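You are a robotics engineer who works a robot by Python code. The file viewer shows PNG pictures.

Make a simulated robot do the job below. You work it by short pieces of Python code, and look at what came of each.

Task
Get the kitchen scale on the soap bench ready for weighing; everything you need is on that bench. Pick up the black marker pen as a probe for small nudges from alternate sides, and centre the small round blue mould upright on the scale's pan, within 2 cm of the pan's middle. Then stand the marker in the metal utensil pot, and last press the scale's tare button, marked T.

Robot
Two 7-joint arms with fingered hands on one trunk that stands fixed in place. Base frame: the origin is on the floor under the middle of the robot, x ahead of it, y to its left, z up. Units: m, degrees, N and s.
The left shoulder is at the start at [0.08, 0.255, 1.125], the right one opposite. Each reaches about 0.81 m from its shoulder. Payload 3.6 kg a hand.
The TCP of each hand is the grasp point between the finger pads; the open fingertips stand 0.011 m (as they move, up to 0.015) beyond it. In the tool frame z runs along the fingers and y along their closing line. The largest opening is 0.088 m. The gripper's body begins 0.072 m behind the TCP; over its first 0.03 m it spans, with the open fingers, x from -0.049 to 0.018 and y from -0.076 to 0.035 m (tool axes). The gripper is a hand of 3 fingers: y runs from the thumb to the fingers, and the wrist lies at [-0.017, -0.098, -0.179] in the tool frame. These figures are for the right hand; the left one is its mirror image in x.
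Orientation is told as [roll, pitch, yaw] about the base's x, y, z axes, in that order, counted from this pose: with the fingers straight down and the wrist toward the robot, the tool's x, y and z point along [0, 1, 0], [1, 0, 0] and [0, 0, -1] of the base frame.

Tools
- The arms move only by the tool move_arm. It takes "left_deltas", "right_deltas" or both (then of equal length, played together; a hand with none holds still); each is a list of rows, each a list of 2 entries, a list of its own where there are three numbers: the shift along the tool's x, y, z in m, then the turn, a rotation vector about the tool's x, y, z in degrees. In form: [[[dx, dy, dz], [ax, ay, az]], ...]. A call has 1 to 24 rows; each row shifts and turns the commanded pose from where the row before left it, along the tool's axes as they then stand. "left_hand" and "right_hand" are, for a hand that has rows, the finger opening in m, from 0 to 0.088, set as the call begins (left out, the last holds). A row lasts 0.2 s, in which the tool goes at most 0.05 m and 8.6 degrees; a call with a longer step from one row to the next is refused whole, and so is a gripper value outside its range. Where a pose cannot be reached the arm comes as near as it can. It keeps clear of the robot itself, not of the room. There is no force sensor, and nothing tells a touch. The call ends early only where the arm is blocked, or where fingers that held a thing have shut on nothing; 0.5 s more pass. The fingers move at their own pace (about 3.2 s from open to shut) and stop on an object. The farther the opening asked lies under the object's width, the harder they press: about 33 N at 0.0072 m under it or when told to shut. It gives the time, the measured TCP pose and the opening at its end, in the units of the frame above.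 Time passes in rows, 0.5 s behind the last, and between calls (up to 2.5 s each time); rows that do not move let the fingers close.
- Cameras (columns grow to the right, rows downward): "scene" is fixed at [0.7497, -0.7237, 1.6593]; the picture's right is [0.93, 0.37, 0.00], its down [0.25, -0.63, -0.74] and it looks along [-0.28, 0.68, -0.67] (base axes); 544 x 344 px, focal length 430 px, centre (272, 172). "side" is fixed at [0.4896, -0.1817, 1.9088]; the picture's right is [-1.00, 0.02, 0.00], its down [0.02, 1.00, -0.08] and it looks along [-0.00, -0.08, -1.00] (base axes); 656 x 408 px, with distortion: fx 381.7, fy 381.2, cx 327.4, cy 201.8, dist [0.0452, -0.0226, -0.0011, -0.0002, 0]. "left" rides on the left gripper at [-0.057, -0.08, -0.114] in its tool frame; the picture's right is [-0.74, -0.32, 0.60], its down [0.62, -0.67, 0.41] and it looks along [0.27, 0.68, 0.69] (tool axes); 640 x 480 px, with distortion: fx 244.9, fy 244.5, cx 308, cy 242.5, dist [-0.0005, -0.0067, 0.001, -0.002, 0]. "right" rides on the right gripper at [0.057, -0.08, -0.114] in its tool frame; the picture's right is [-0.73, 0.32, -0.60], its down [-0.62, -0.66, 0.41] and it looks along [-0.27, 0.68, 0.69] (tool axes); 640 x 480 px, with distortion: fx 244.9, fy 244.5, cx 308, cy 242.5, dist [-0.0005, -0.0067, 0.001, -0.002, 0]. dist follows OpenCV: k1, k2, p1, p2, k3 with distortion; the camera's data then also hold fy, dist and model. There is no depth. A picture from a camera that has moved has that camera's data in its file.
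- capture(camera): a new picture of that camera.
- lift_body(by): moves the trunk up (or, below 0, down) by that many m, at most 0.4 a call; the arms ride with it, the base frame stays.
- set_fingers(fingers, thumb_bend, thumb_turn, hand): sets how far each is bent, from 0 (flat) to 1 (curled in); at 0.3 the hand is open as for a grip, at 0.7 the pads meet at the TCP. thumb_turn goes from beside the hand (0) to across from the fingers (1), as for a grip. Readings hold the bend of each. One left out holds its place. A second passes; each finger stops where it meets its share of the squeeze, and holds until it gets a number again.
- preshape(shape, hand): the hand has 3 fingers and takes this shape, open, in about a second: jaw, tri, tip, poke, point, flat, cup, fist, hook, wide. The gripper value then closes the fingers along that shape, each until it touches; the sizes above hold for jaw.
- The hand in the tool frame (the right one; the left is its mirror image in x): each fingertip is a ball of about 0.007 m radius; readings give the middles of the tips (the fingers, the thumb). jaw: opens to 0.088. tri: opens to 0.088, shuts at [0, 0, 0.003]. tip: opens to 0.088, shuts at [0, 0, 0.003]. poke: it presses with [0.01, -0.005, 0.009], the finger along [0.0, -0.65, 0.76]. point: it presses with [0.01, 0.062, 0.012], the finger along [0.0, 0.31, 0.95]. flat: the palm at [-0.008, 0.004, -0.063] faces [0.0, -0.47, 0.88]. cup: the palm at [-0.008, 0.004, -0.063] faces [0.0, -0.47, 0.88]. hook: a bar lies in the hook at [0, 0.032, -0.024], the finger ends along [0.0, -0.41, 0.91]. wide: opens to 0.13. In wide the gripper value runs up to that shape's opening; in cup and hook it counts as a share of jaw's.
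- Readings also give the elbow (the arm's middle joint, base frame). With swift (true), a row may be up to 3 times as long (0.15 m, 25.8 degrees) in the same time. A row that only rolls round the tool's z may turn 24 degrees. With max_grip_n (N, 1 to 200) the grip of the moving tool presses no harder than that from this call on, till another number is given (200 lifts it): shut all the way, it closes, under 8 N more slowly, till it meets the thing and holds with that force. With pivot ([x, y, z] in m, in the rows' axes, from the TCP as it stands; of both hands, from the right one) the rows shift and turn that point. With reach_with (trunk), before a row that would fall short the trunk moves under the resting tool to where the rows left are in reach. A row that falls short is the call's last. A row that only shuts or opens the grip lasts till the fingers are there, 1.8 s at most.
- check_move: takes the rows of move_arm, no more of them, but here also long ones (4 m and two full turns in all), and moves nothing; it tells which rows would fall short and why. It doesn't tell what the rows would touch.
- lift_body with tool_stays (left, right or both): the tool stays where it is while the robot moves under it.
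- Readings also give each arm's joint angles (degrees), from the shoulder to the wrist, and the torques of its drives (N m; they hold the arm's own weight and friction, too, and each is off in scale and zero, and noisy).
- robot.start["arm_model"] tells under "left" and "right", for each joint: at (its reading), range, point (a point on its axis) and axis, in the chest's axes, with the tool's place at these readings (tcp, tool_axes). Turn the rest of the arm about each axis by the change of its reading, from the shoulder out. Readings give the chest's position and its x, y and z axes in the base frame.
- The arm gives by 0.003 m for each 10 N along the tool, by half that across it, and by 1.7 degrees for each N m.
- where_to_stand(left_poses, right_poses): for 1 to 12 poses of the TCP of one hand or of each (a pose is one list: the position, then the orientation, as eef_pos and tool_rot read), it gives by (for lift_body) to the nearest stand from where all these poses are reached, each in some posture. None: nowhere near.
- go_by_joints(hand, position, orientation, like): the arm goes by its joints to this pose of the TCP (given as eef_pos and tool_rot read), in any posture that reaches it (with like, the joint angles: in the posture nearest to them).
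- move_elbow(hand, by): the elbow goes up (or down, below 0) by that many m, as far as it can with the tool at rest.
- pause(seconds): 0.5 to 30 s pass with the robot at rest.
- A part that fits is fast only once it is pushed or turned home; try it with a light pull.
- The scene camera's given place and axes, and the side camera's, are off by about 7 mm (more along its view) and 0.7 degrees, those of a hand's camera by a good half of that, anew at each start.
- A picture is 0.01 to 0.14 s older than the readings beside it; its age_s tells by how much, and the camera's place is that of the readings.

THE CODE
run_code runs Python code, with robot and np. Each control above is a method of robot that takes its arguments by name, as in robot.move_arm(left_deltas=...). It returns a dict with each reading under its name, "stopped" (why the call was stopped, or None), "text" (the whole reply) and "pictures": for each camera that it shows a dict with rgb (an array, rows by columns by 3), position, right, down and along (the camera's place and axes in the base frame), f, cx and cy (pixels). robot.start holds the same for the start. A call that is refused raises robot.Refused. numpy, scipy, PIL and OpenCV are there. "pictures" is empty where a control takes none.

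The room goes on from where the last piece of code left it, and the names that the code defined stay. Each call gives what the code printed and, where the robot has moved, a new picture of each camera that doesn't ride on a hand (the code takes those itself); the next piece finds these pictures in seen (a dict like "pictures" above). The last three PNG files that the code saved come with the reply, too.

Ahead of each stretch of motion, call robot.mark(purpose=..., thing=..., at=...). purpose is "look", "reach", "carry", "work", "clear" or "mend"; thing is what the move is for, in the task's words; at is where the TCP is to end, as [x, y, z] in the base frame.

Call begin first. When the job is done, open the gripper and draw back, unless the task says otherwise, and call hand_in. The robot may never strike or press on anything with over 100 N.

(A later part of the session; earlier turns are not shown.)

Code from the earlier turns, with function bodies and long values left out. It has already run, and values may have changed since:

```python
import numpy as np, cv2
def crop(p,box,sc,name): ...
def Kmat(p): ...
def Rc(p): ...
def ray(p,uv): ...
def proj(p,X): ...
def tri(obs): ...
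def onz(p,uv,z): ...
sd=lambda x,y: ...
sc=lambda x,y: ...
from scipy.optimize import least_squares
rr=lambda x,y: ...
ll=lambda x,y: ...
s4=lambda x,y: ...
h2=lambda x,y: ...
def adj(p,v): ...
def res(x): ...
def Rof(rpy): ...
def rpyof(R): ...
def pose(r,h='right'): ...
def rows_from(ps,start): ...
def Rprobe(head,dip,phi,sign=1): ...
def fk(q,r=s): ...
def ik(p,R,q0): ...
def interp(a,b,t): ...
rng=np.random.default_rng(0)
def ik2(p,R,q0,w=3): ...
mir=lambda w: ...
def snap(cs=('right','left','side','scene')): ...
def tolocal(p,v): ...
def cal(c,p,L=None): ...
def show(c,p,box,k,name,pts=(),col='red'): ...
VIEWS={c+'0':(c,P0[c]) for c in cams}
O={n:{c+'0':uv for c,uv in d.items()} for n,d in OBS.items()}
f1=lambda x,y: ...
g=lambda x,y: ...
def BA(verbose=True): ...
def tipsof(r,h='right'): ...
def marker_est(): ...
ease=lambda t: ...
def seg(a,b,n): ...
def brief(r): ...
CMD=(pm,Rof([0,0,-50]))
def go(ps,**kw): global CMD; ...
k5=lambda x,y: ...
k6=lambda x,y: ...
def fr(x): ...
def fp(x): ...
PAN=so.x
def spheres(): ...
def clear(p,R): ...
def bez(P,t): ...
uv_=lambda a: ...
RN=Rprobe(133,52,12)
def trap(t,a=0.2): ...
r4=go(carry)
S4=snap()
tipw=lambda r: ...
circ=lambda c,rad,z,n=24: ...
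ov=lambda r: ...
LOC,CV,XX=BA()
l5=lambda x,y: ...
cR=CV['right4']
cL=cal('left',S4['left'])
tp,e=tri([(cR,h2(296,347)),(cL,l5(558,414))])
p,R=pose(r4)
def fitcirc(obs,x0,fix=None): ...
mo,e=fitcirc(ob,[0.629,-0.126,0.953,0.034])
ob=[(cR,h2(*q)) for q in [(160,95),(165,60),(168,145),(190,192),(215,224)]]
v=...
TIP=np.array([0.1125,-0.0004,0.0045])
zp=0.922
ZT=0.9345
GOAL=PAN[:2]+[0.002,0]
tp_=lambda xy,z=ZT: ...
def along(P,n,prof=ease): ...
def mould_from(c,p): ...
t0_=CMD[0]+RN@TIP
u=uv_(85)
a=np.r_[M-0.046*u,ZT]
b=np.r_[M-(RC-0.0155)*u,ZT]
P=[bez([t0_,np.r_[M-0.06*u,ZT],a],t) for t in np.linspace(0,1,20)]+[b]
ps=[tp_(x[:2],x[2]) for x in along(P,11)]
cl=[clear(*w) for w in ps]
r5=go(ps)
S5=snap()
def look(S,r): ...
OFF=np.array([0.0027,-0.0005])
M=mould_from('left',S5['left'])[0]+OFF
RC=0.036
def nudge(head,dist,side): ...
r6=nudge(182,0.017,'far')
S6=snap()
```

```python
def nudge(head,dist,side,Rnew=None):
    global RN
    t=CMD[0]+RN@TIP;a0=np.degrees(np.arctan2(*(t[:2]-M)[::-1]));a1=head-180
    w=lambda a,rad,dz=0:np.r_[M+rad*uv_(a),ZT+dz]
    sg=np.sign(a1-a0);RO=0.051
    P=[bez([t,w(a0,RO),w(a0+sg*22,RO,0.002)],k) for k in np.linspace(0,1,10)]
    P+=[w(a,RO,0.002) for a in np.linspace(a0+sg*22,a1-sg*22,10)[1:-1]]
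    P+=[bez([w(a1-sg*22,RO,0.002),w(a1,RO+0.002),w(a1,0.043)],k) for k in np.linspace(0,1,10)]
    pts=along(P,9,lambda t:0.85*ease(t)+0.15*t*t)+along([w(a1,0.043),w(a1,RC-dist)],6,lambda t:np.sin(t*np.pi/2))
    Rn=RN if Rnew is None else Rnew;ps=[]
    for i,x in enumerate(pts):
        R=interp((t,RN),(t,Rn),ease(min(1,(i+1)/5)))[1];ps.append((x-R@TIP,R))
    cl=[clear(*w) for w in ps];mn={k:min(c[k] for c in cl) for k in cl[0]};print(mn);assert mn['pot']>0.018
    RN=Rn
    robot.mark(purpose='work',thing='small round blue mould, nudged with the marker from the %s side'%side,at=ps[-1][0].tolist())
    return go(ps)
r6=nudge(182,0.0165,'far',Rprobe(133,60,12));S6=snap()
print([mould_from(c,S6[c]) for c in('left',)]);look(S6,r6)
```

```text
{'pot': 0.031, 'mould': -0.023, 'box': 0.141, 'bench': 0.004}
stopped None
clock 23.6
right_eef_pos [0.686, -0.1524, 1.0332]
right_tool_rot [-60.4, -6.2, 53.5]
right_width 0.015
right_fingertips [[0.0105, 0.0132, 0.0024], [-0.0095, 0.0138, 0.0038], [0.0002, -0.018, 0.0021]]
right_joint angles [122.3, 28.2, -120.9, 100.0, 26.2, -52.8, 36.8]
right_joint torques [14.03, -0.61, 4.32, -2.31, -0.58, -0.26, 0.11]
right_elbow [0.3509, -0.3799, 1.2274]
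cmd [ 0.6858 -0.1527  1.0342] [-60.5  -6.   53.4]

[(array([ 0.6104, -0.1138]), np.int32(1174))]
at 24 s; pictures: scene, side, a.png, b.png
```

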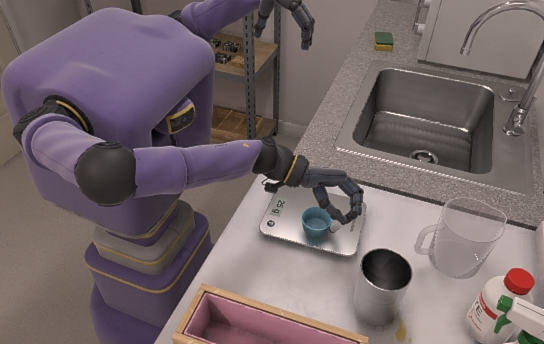

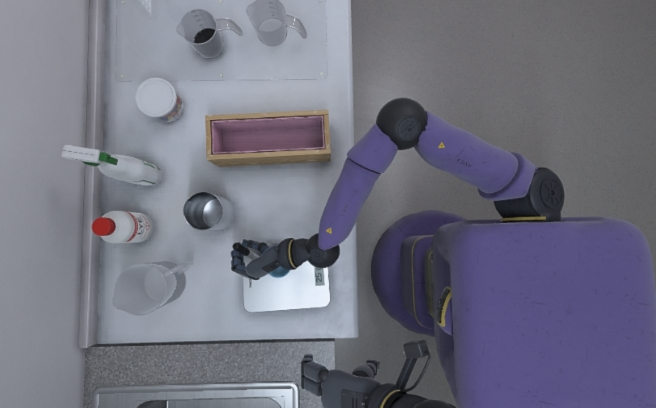

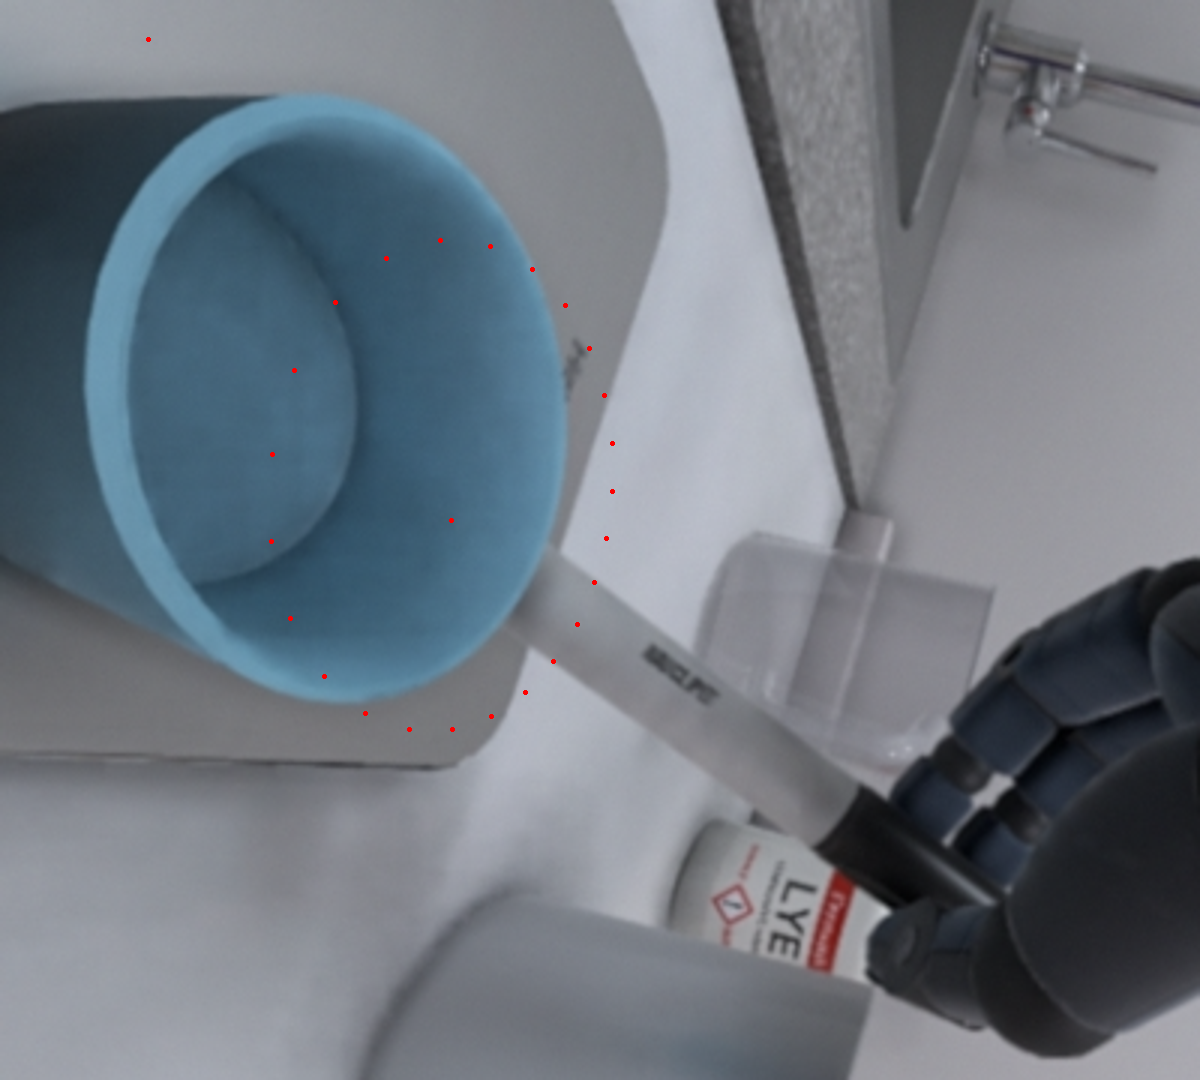

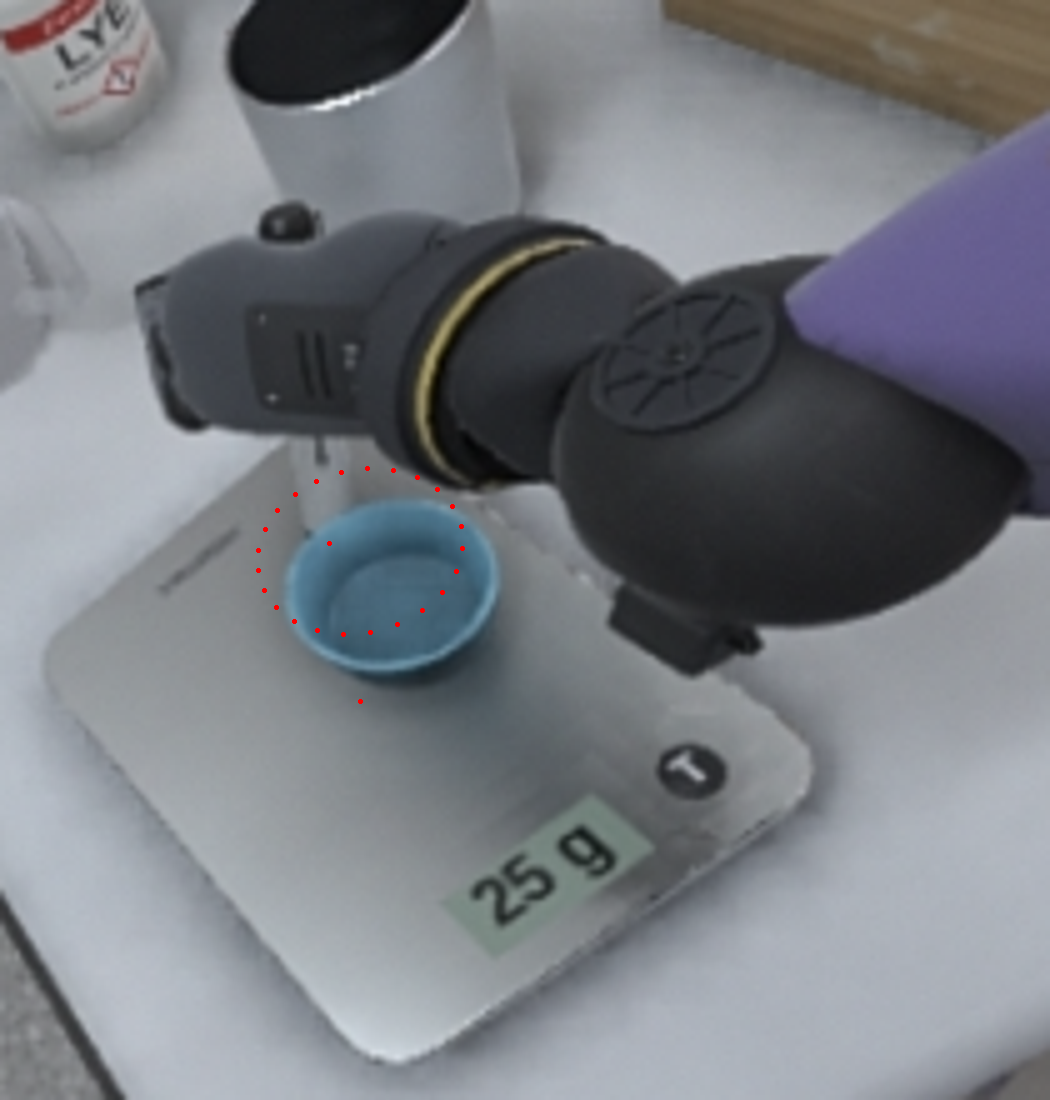

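```python
M=mould_from('left',S6['left'])[0]+OFF;print(M,GOAL-M,np.linalg.norm(tipw(r6)[:2]-M),S6['right']['position'])
r7=nudge(87,0.017,'right');S7=snap()
print([mould_from(c,S7[c]) for c in('left',)]);look(S7,r7)
```

```text
[ 0.6131 -0.1143] [-0.01449441  0.0328438 ] 0.0375794058946676 [ 0.5347 -0.1421  1.0316]
{'pot': 0.043, 'mould': -0.024, 'box': 0.146, 'bench': 0.004}
stopped None
clock 26.9
right_eef_pos [0.6477, -0.172, 1.0343]
right_tool_rot [-60.2, -6.0, 53.5]
right_width 0.0149
right_fingertips [[0.0106, 0.0138, 0.0024], [-0.0095, 0.0138, 0.0038], [0.0002, -0.018, 0.0021]]
right_joint angles [125.0, 34.3, -121.8, 110.9, 24.3, -57.3, 38.3]
right_joint torques [13.1, -1.79, 4.5, -2.3, -0.59, -0.27, 0.08]
right_elbow [0.3313, -0.4113, 1.2283]
cmd [ 0.6474 -0.1719  1.0342] [-60.5  -6.   53.4]

[(array([ 0.6114, -0.0974]), np.int32(1145))]
at 27 s; pictures: scene, side, a.png, b.png
```

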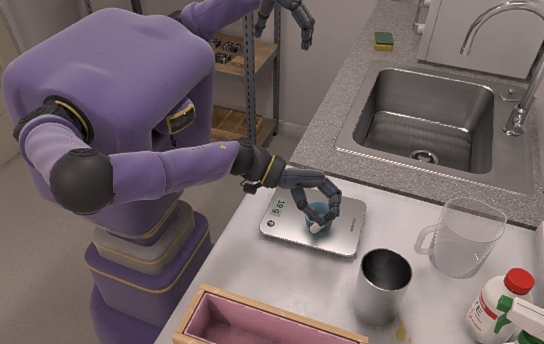

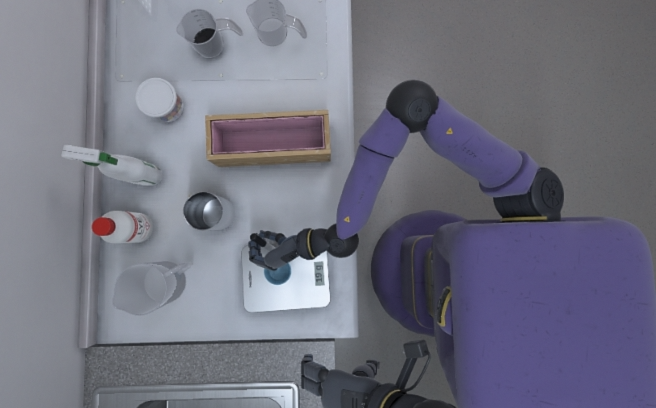

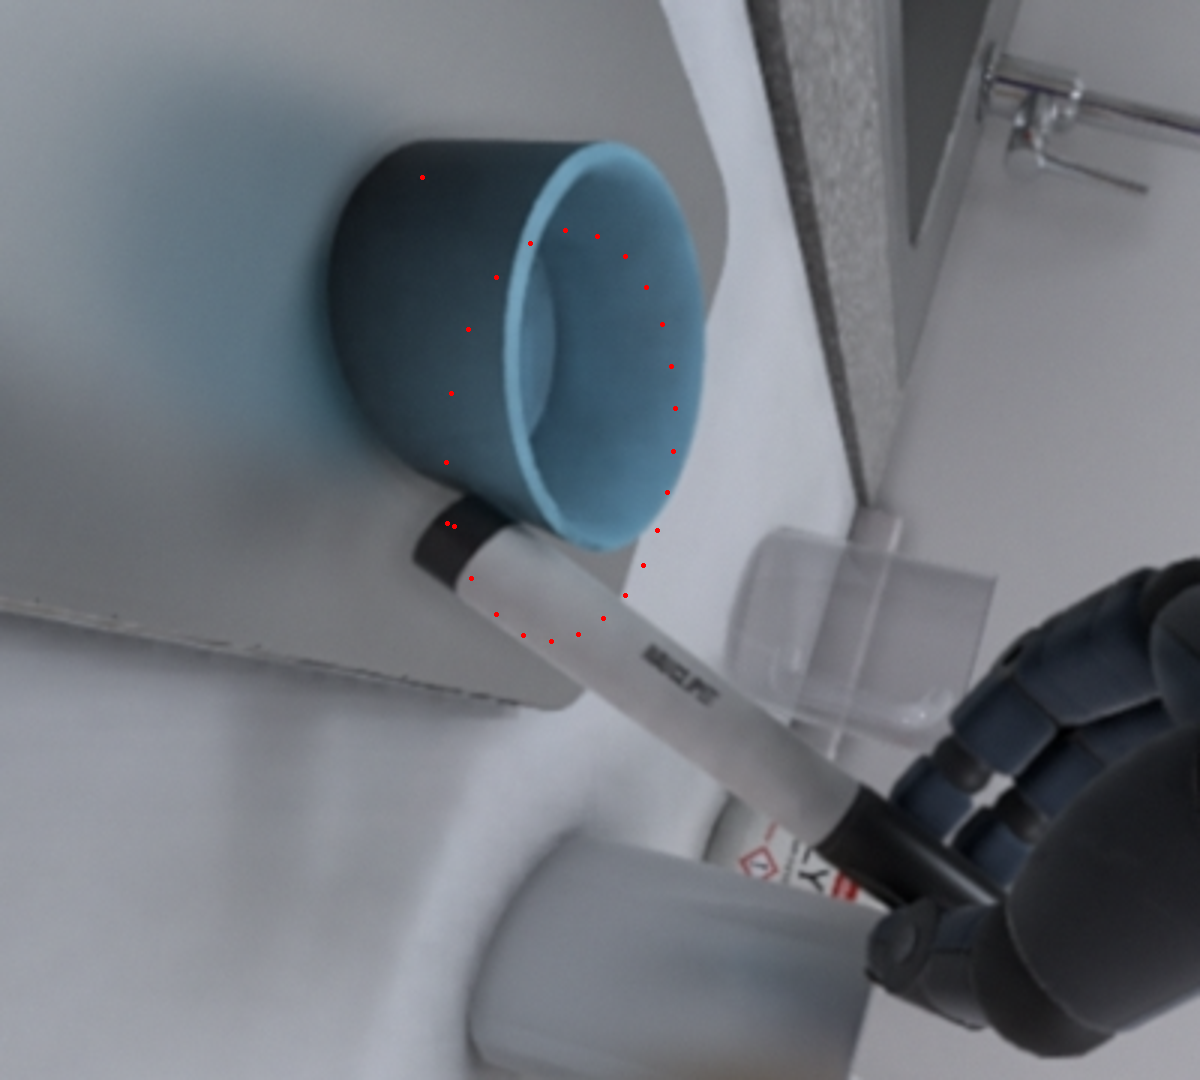

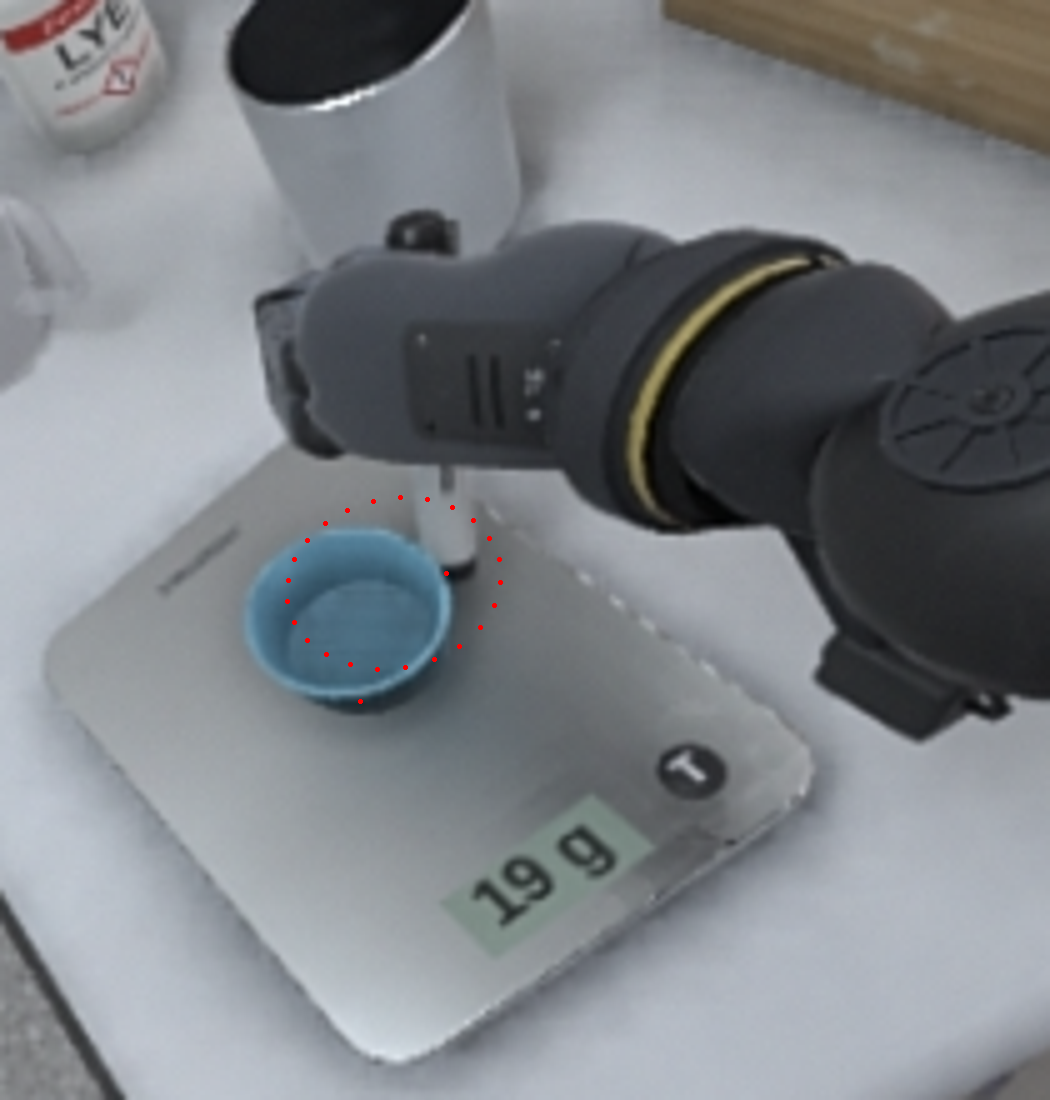

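```python
M=mould_from('left',S7['left'])[0]+OFF;print(M,GOAL-M)
r8=nudge(182,0.0135,'far');S8=snap()
print([mould_from(c,S8[c]) for c in('left','scene')]);look(S8,r8)
```

```text
[ 0.6141 -0.0979] [-0.01549441  0.0164438 ]
{'pot': 0.051, 'mould': -0.02, 'box': 0.163, 'bench': 0.004}
stopped None
clock 30.0
right_eef_pos [0.6722, -0.1351, 1.0342]
right_tool_rot [-60.4, -6.2, 53.5]
right_width 0.0149
right_fingertips [[0.0106, 0.0138, 0.0024], [-0.0095, 0.0138, 0.0038], [0.0002, -0.018, 0.0021]]
right_joint angles [122.4, 26.9, -119.8, 102.5, 26.6, -56.5, 37.7]
right_joint torques [14.98, -0.47, 4.39, -2.25, -0.59, -0.26, 0.06]
right_elbow [0.3513, -0.3755, 1.2259]
cmd [ 0.6719 -0.1358  1.0342] [-60.5  -6.   53.4]

[(array([ 0.5966, -0.0975]), np.int32(1216)), (array([ 0.5942, -0.0882]), np.int32(272))]
at 30 s; pictures: scene, side, a.png, b.png
```

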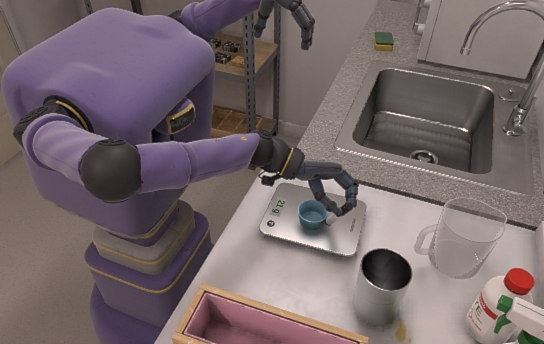

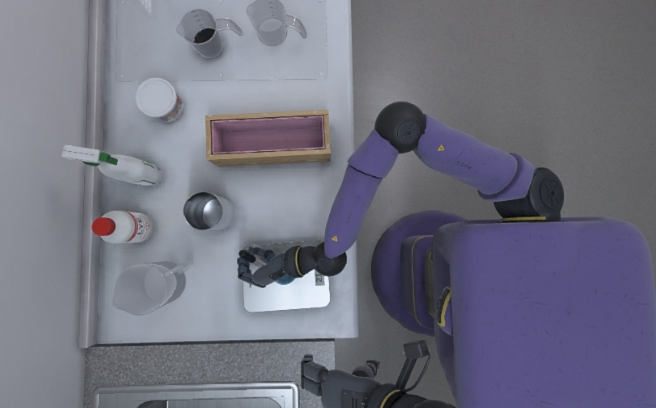

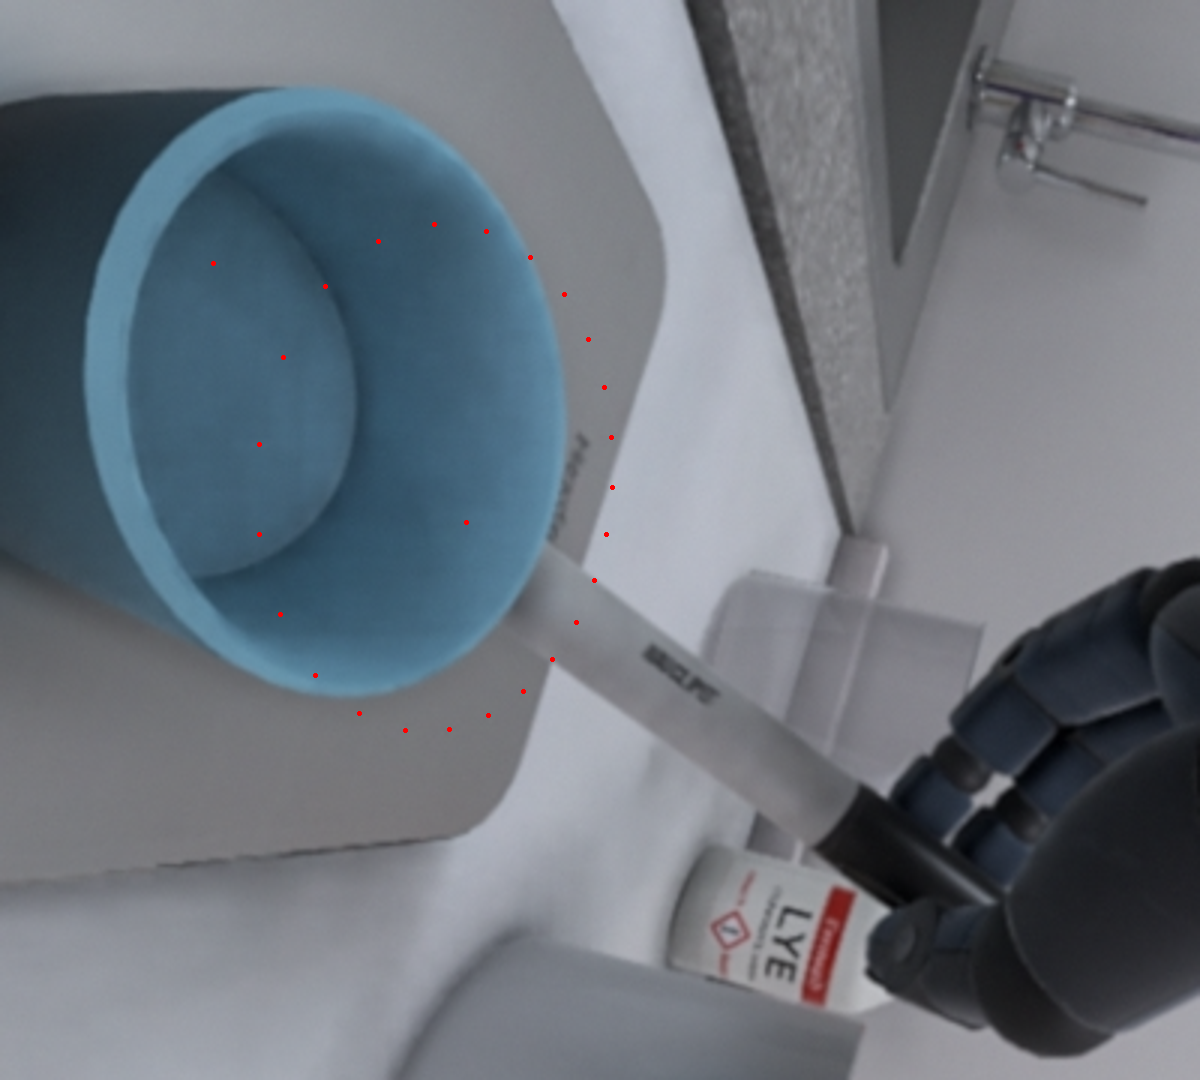

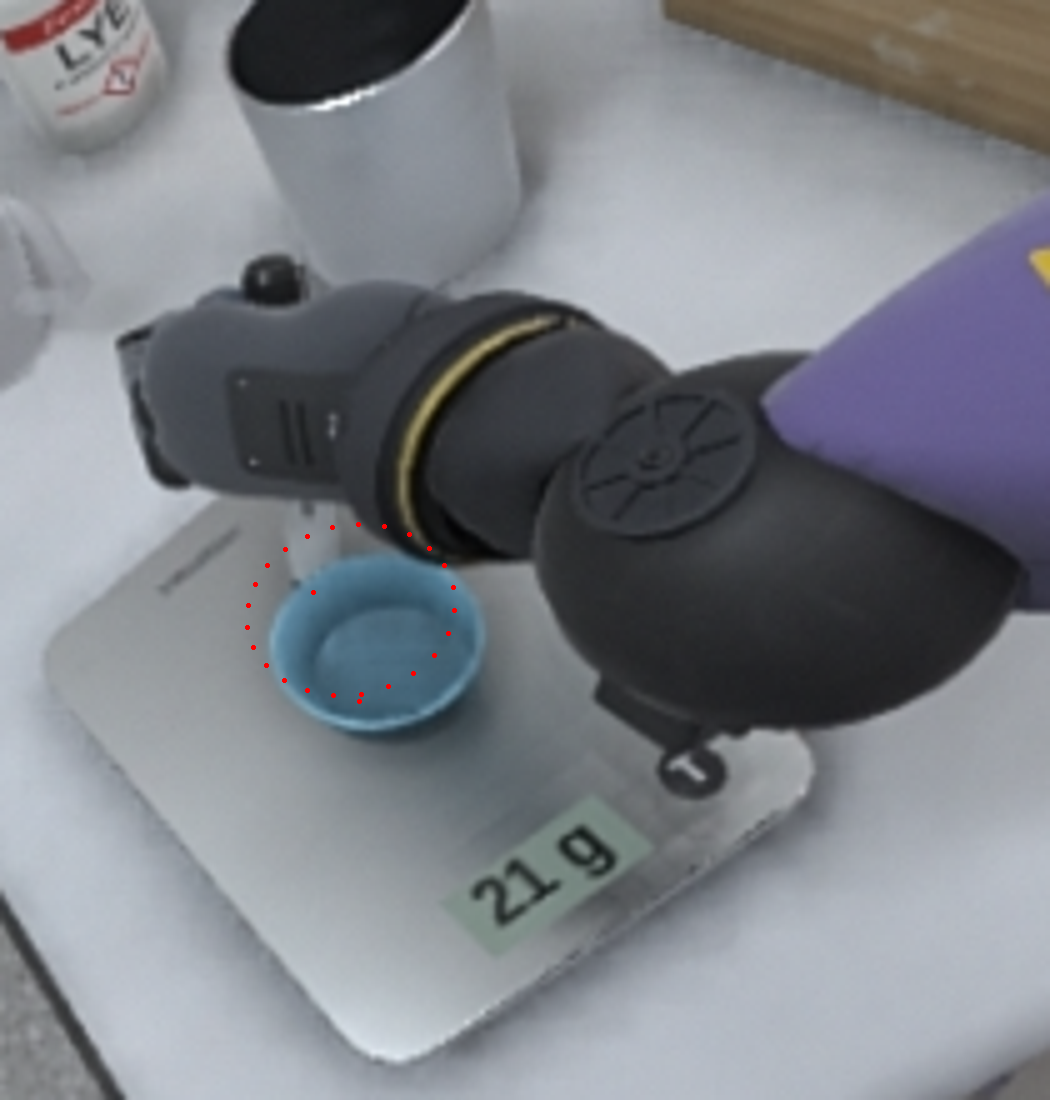

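```python
M=mould_from('left',S8['left'])[0]+OFF;print(M,GOAL-M)
r9=nudge(87,0.0165,'right');S9=snap()
M=mould_from('left',S9['left'])[0]+OFF;print(M,PAN[:2]-M);look(S9,r9)
# pot rim, from the earlier pictures
ob=[(CV['right1'],f1(*q)) for q in [(40,135),(70,72),(130,38),(210,32),(320,54),(430,106),(505,178),(529,240),(495,307),(390,341),(260,322),(140,274),(66,205)]]+[(CV['side0'],sd(*q)) for q in [(67,553),(263,553),(165,458),(165,648)]]+[(CV['scene0'],sc(*q)) for q in [(705,520),(960,572),(812,441),(850,653)]]+[(CV['left0'],ll(*q)) for q in [(219,447),(424,372),(360,337),(280,489)]]
po,e=fitcirc(ob,[0.774,-0.243,1.025,0.045]);print('pot',po,e)
```

```text
[ 0.5993 -0.098 ] [-0.00069441  0.0165438 ]
{'pot': 0.062, 'mould': -0.024, 'box': 0.163, 'bench': 0.004}
stopped None
clock 33.3
right_eef_pos [0.6336, -0.1562, 1.0328]
right_tool_rot [-60.3, -6.1, 53.6]
right_width 0.0149
right_fingertips [[0.0106, 0.0138, 0.0024], [-0.0095, 0.0138, 0.0038], [0.0002, -0.018, 0.0021]]
right_joint angles [124.9, 32.7, -120.6, 113.2, 24.8, -61.0, 39.3]
right_joint torques [12.95, -1.55, 4.45, -2.28, -0.58, -0.3, 0.14]
right_elbow [0.3351, -0.4017, 1.2286]
cmd [ 0.6336 -0.1561  1.0342] [-60.5  -6.   53.4]

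[ 0.6005 -0.0826] [-0.00389441  0.0011438 ]
pot [ 0.7738 -0.2428  1.0265  0.0441] 0.9
at 33 s; pictures: scene, side, a.png, b.png
```

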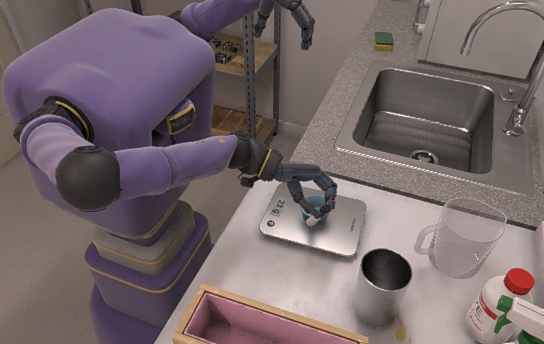

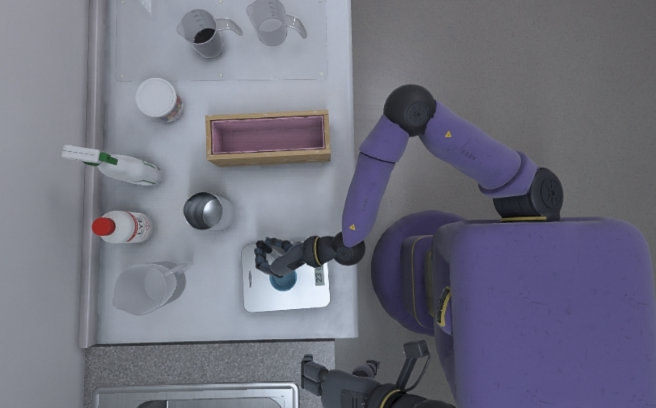

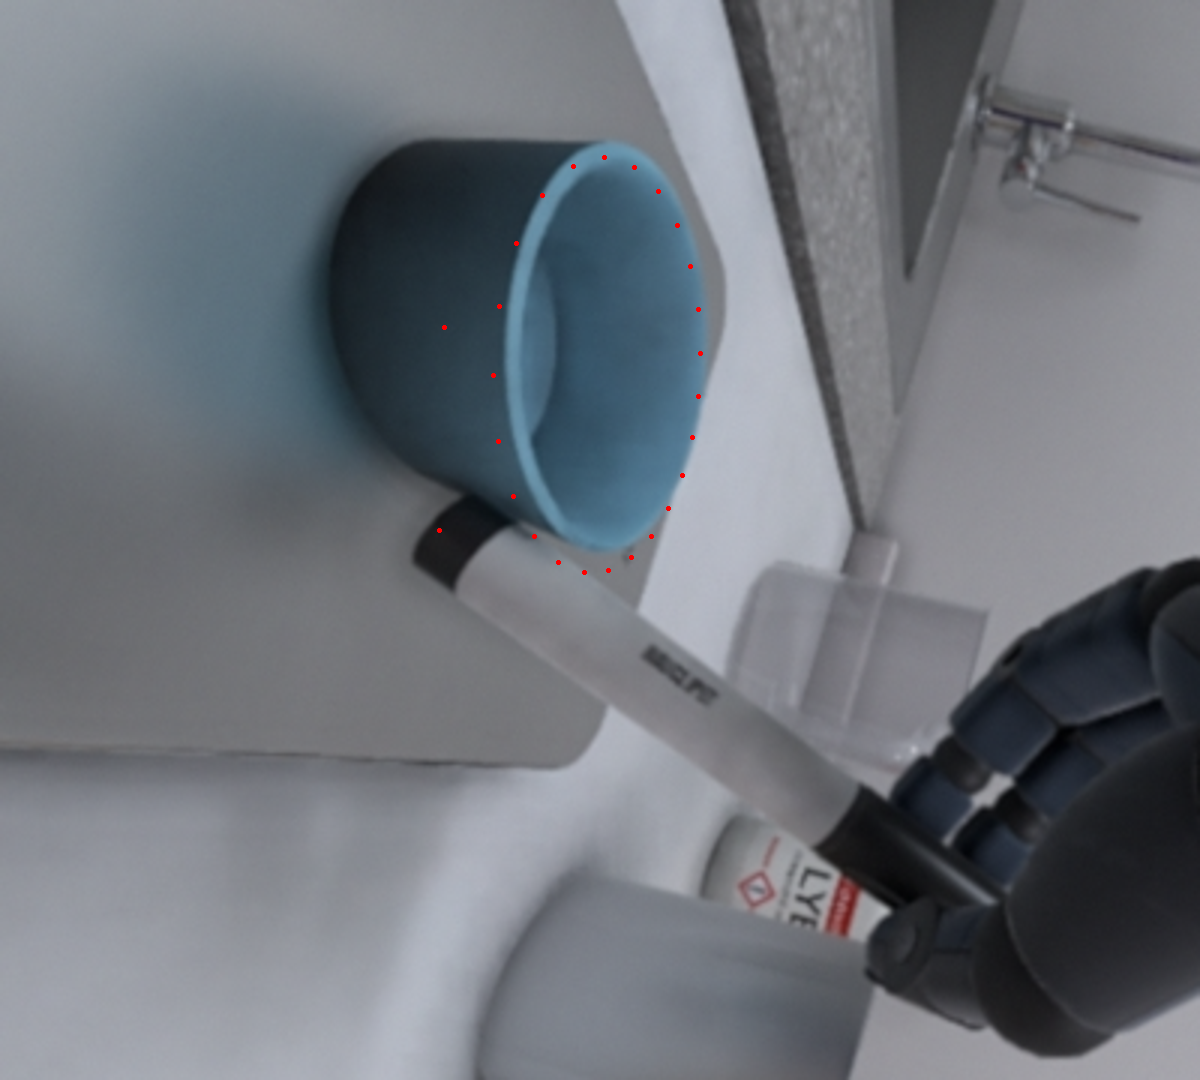

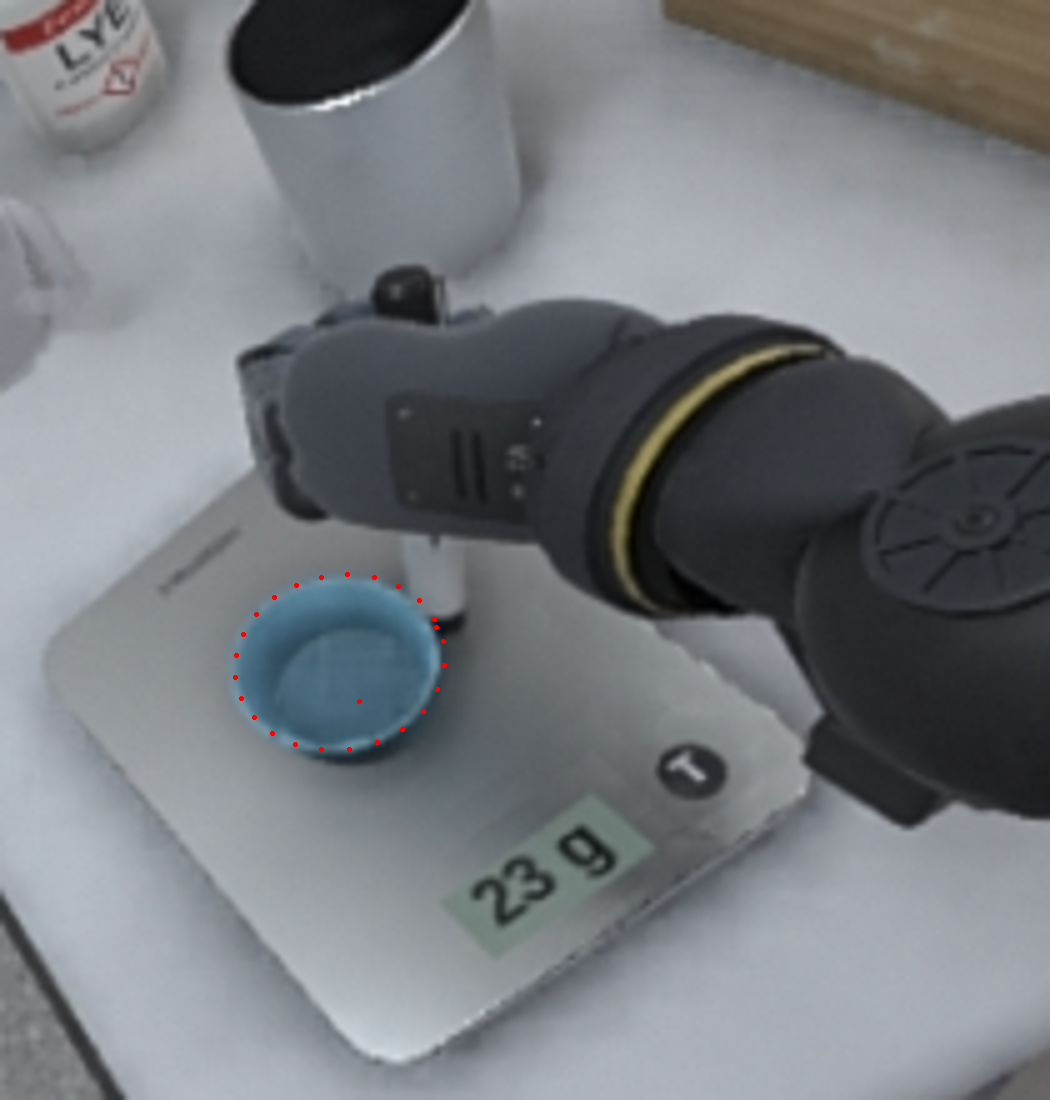

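```python
cS=cal('scene',S4['scene']);p,R=pose(r4)
def ontool(x,y,xt):
    o,v=ray(cS,(250+x/6-.5,170+y/6-.5));o=R.T@(o-p);v=R.T@v;return (o+v*(xt-o[0])/v[0]).round(4)
print([ontool(*q,-0.01) for q in [(525,398),(530,347),(540,268),(440,175)]]);print([ontool(*q,0) for q in [(437,445),(385,412),(318,342),(282,235)]])
def chain(P,rads,n=4):
    out=[]
    for (a,b),(ra,rb) in zip(zip(P,P[1:]),zip(rads,rads[1:])):
        for t in np.linspace(0,1,n): out.append((np.array(a)*(1-t)+np.array(b)*t,ra*(1-t)+rb*t))
    return out
def handS(op):
    S=[]
    for x in(0.0105,-0.01): S+=chain([(x,0.014+op,0.003),(x,0.025+op*.9,-0.01),(x,0.036+op*.5,-0.033),(x,0.018,-0.075)],[.008,.009,.0105,.011])
    S+=chain([(0,-0.018-op,0.002),(0,-0.025-op*.7,-0.018),(0,-0.028-op*.3,-0.046),(0,-0.02,-0.08)],[.008,.012,.013,.016])
    return S
HS=handS(0)+handS(0.008)+spheres()[-6:]
MS=[(np.array([x,0,0.0045]),0.0088) for x in np.linspace(-0.02,0.1125,12)]
HC=np.array([c for c,_ in HS+MS]);HR=np.array([r for _,r in HS+MS])
def potclear(p,R):
    w=p+HC@R.T;a=np.linalg.norm(w[:,:2]-po[:2],axis=1)-0.043;b=np.maximum(w[:,2]-po[2]+0.001,0)
    return np.hypot(a,b)-0.0015-HR
from scipy.optimize import minimize
for hd_,mg in [(133,0.005),(150,0.005),(165,0.005),(150,0.004)]:
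    mk=lambda x:(x[:3]/100,Rprobe(hd_,x[3]*10,x[4]*10))
    so=minimize(lambda x:(mk(x)[0]+mk(x)[1]@TIP)[2]*100,[78,-25,104,7,0],constraints=dict(type='ineq',fun=lambda x:(potclear(*mk(x))-mg)*100),method='SLSQP')
    p,R=mk(so.x);print(hd_,so.x.round(2),(p+R@TIP).round(4),potclear(p,R).min().round(4),rpyof(R).round())
```

```text
[array([-0.01  ,  0.0129,  0.0006]), array([-0.01  ,  0.0219, -0.0115]), array([-0.01  ,  0.0368, -0.03  ]), array([-0.01  ,  0.0231, -0.0685])]
[array([ 0.    , -0.0147,  0.0006]), array([ 0.    , -0.024 , -0.0154]), array([ 0.    , -0.0319, -0.0429]), array([ 0.    , -0.0259, -0.0754])]
133 [-1.92649361e+34  7.33969118e+33 -7.38363489e+36 -3.45253349e+33
 -1.91415402e+34] [-1.92649361e+32  7.33969118e+31 -7.38363489e+34] 2.0615742305162825e+32 [ -39.   23. -154.]
150 [ 78.4  -26.63 103.95   7.66  -0.61] [ 0.7647 -0.2562  0.9291] 0.005 [-77.   1.  54.]
165 [ 78.98 -26.29 103.95   7.66  -0.61] [ 0.7685 -0.2581  0.9291] 0.005 [-77.   1.  69.]
150 [ 78.53 -26.65 103.85   7.65  -0.69] [ 0.7659 -0.2563  0.928 ] 0.004 [-77.   2.  53.]
at 33 s; pictures: none, as the robot has not moved
```

```python
nH=len(HS)
def potclear(p,R):
    w=p+HC@R.T;a=np.linalg.norm(w[:,:2]-po[:2],axis=1)-0.043;b=np.maximum(w[:,2]-po[2]+0.001,0)
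    d=np.hypot(a,b);d[nH:]=np.where((b[nH:]<=0),-a[nH:],d[nH:])
    return d-0.0012-HR
for mg in (0.005,0.004,0.003):
    best=[]
    mk=lambda x:(x[:3]/100,Rprobe(140,x[3]*10,x[4]*10))
    for i in range(40):
        x0=[77.4+rng.uniform(-2,2),-24.3+rng.uniform(-2,2),104,rng.uniform(6,8),rng.uniform(-6,6)]
        so=minimize(lambda x:(mk(x)[0]+mk(x)[1]@TIP)[2]*100,x0,bounds=[(73,82),(-29,-20),(100,108),(5,9),(-9,9)],constraints=dict(type='ineq',fun=lambda x:(potclear(*mk(x))-mg)*100),method='SLSQP')
        if potclear(*mk(so.x)).min()>mg-1e-4: best.append((round(so.fun,2),tuple(so.x.round(1))))
    print(mg,sorted(set(best))[:3])
    x=np.array(sorted(set(best))[0][1]);d=potclear(*mk(x));print([(HC[i].round(3).tolist(),round(d[i],4)) for i in np.argsort(d)[:7]])
```

```text
0.005 [(np.float64(92.88), (np.float64(78.0), np.float64(-26.8), np.float64(103.9), np.float64(7.7), np.float64(-0.6))), (np.float64(92.88), (np.float64(78.2), np.float64(-26.8), np.float64(103.9), np.float64(7.7), np.float64(-0.5))), (np.float64(92.88), (np.float64(78.3), np.float64(-26.8), np.float64(103.9), np.float64(7.7), np.float64(-0.5)))]
[([0.01, 0.025, -0.061], np.float64(0.0044)), ([0.01, 0.024, -0.061], np.float64(0.0045)), ([0.0, -0.028, -0.005], np.float64(0.0047)), ([0.0, -0.018, 0.002], np.float64(0.0047)), ([0.0, -0.026, 0.002], np.float64(0.0048)), ([0.0, -0.029, -0.011], np.float64(0.0049)), ([0.01, 0.033, -0.047], np.float64(0.005))]
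0.004 [(np.float64(92.77), (np.float64(78.1), np.float64(-26.8), np.float64(103.8), np.float64(7.6), np.float64(-0.7))), (np.float64(92.77), (np.float64(78.4), np.float64(-26.9), np.float64(103.8), np.float64(7.7), np.float64(-0.5))), (np.float64(92.78), (np.float64(77.8), np.float64(-26.8), np.float64(103.8), np.float64(7.6), np.float64(-0.8)))]
[([0.0, -0.026, 0.002], np.float64(0.0039)), ([0.0, -0.018, 0.002], np.float64(0.0039)), ([0.0, -0.028, -0.005], np.float64(0.0039)), ([0.01, 0.04, -0.033], np.float64(0.0041)), ([0.01, 0.04, -0.033], np.float64(0.0041)), ([0.0, -0.029, -0.011], np.float64(0.0042)), ([0.01, 0.025, -0.061], np.float64(0.0043))]
0.003 [(np.float64(92.66), (np.float64(77.0), np.float64(-27.2), np.float64(103.8), np.float64(7.8), np.float64(0.2))), (np.float64(92.66), (np.float64(78.5), np.float64(-26.9), np.float64(103.7), np.float64(7.8), np.float64(-0.5))), (np.float64(92.67), (np.float64(77.7), np.float64(-26.7), np.float64(103.7), np.float64(7.6), np.float64(-0.7)))]
[([0.016, 0.0, 0.004], np.float64(0.0031)), ([0.0, -0.018, 0.002], np.float64(0.0033)), ([0.0, -0.02, -0.005], np.float64(0.0033)), ([0.01, 0.033, -0.047], np.float64(0.0033)), ([0.01, 0.024, -0.061], np.float64(0.0035)), ([0.01, 0.025, -0.061], np.float64(0.0035)), ([0.01, 0.03, -0.047], np.float64(0.0036))]
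at 33 s; pictures: none, as the robot has not moved
```

```python
RP=Rprobe(140,76.5,-6);pP=np.array([0.7818,-0.2672,1.039]);tP=pP+RP@TIP
t=CMD[0]+RN@TIP;tin=np.r_[tP[:2]+[-0.001,0.004],1.035];tend=np.r_[tP[:2]+[-0.001,0.003],tP[2]+0.022]
P=[bez([t,t+[0.002,-0.035,0.012],t+[0.04,-0.06,0.13],tin+[-0.07,0.04,0.045],tin+[0,0,0.055],tin],k) for k in np.linspace(0,1,60)]+[tend]
pts=along(P,24,lambda k:trap(k,0.25));ps=[]
for i,x in enumerate(pts):
    R=interp((t,RN),(t,RP),ease(np.clip((i-2)/14,0,1)))[1];ps.append((x-R@TIP,R))
    print(x.round(3),potclear(*ps[-1]).min().round(3) if i>13 else '',clear(*ps[-1]))
print(robot.check_move(right_deltas=rows_from(ps,CMD))['text'])
```

```text
[ 0.598 -0.119  0.935]  {'pot': 0.099, 'mould': -0.006, 'box': 0.191, 'bench': 0.004}
[ 0.599 -0.123  0.938]  {'pot': 0.097, 'mould': -0.002, 'box': 0.187, 'bench': 0.007}
[ 0.601 -0.13   0.944]  {'pot': 0.095, 'mould': 0.004, 'box': 0.182, 'bench': 0.013}
[ 0.604 -0.137  0.953]  {'pot': 0.093, 'mould': 0.011, 'box': 0.177, 'bench': 0.022}
[ 0.609 -0.145  0.966]  {'pot': 0.093, 'mould': 0.023, 'box': 0.175, 'bench': 0.035}
[ 0.616 -0.153  0.981]  {'pot': 0.093, 'mould': 0.039, 'box': 0.174, 'bench': 0.05}
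[ 0.626 -0.162  0.998]  {'pot': 0.091, 'mould': 0.058, 'box': 0.176, 'bench': 0.067}
[ 0.636 -0.171  1.013]  {'pot': 0.087, 'mould': 0.078, 'box': 0.18, 'bench': 0.082}
[ 0.648 -0.179  1.028]  {'pot': 0.081, 'mould': 0.097, 'box': 0.18, 'bench': 0.097}
[ 0.661 -0.189  1.041]  {'pot': 0.072, 'mould': 0.117, 'box': 0.176, 'bench': 0.132}
[ 0.676 -0.198  1.053]  {'pot': 0.06, 'mould': 0.136, 'box': 0.169, 'bench': 0.144}
[ 0.692 -0.208  1.062]  {'pot': 0.048, 'mould': 0.155, 'box': 0.162, 'bench': 0.153}
[ 0.709 -0.218  1.068]  {'pot': 0.04, 'mould': 0.173, 'box': 0.154, 'bench': 0.159}
[ 0.727 -0.229  1.07 ]  {'pot': 0.036, 'mould': 0.189, 'box': 0.145, 'bench': 0.161}
[ 0.745 -0.239  1.066] 0.033 {'pot': 0.032, 'mould': 0.2, 'box': 0.133, 'bench': 0.157}
[ 0.759 -0.247  1.054] 0.03 {'pot': 0.02, 'mould': 0.192, 'box': 0.12, 'bench': 0.145}
[ 0.763 -0.25   1.034] 0.022 {'pot': 0.0, 'mould': 0.176, 'box': 0.111, 'bench': 0.125}
[ 0.763 -0.25   1.013] 0.021 {'pot': -0.021, 'mould': 0.16, 'box': 0.107, 'bench': 0.104}
[ 0.763 -0.25   0.994] 0.02 {'pot': -0.04, 'mould': 0.145, 'box': 0.104, 'bench': 0.085}
[ 0.763 -0.25   0.978] 0.018 {'pot': -0.041, 'mould': 0.134, 'box': 0.101, 'bench': 0.069}
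[ 0.763 -0.251  0.966] 0.016 {'pot': -0.041, 'mould': 0.126, 'box': 0.099, 'bench': 0.057}
[ 0.763 -0.251  0.958] 0.014 {'pot': -0.041, 'mould': 0.121, 'box': 0.097, 'bench': 0.049}
[ 0.763 -0.251  0.952] 0.014 {'pot': -0.041, 'mould': 0.118, 'box': 0.096, 'bench': 0.043}
[ 0.763 -0.251  0.951] 0.013 {'pot': -0.041, 'mould': 0.117, 'box': 0.096, 'bench': 0.042}
every row is in reach
right fingertips at the last pose, as now bent (base frame): [[0.791, -0.255, 1.05], [0.794, -0.258, 1.07], [0.77, -0.278, 1.061]]
at 33 s; pictures: scene, side
```

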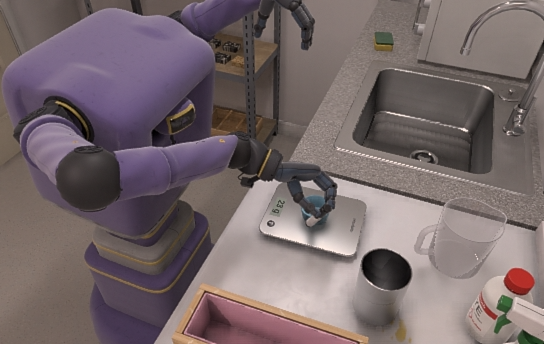

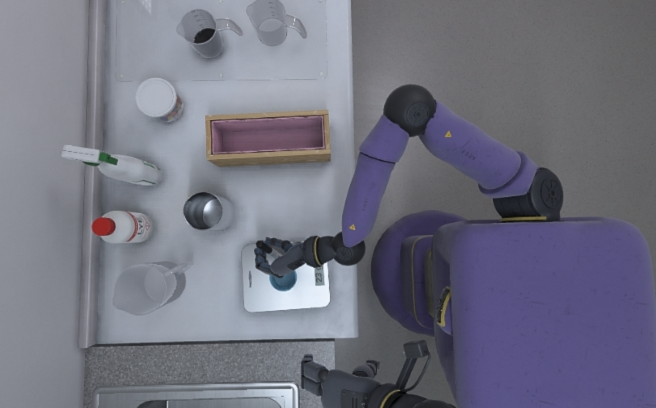

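```python
robot.mark(purpose='carry',thing='black marker pen, into the metal utensil pot',at=pP.tolist())
r10=go(ps);S10=snap()
print([mould_from(c,S10[c]) for c in('left','side')],PAN[:2])
pts=[tipw(r10)]+tipsof(r10)+circ(po,po[3],po[2])
show('right',S10['right'],(0,0,640,480),2,'a.png',pts)
show('scene',S10['scene'],(320,210,450,340),8,'b.png',pts)
show('side',S10['side'],(170,160,350,330),6,'c.png',pts+[np.r_[PAN[:2],0.9537]]+circ(PAN,0.02,0.9537))
```

```text
stopped None
clock 38.5
right_eef_pos [0.7811, -0.2635, 1.061]
right_tool_rot [-76.3, 1.4, 44.4]
right_width 0.015
right_fingertips [[0.0106, 0.0138, 0.0024], [-0.0095, 0.0138, 0.0038], [0.0002, -0.018, 0.0021]]
right_joint angles [117.9, 26.1, -123.0, 75.6, 22.6, -47.6, 21.3]
right_joint torques [16.12, -1.36, 3.97, -3.06, -0.55, -0.21, 0.03]
right_elbow [0.3598, -0.3703, 1.2029]
cmd [ 0.7808 -0.2642  1.061 ] [-76.6   1.4  44.2]

[(array([ 0.5981, -0.0816]), np.int32(1154)), (array([ 0.6008, -0.0806]), np.int32(576))] [ 0.59660559 -0.0814562 ]
at 39 s; pictures: scene, side, a.png, b.png, c.png
```

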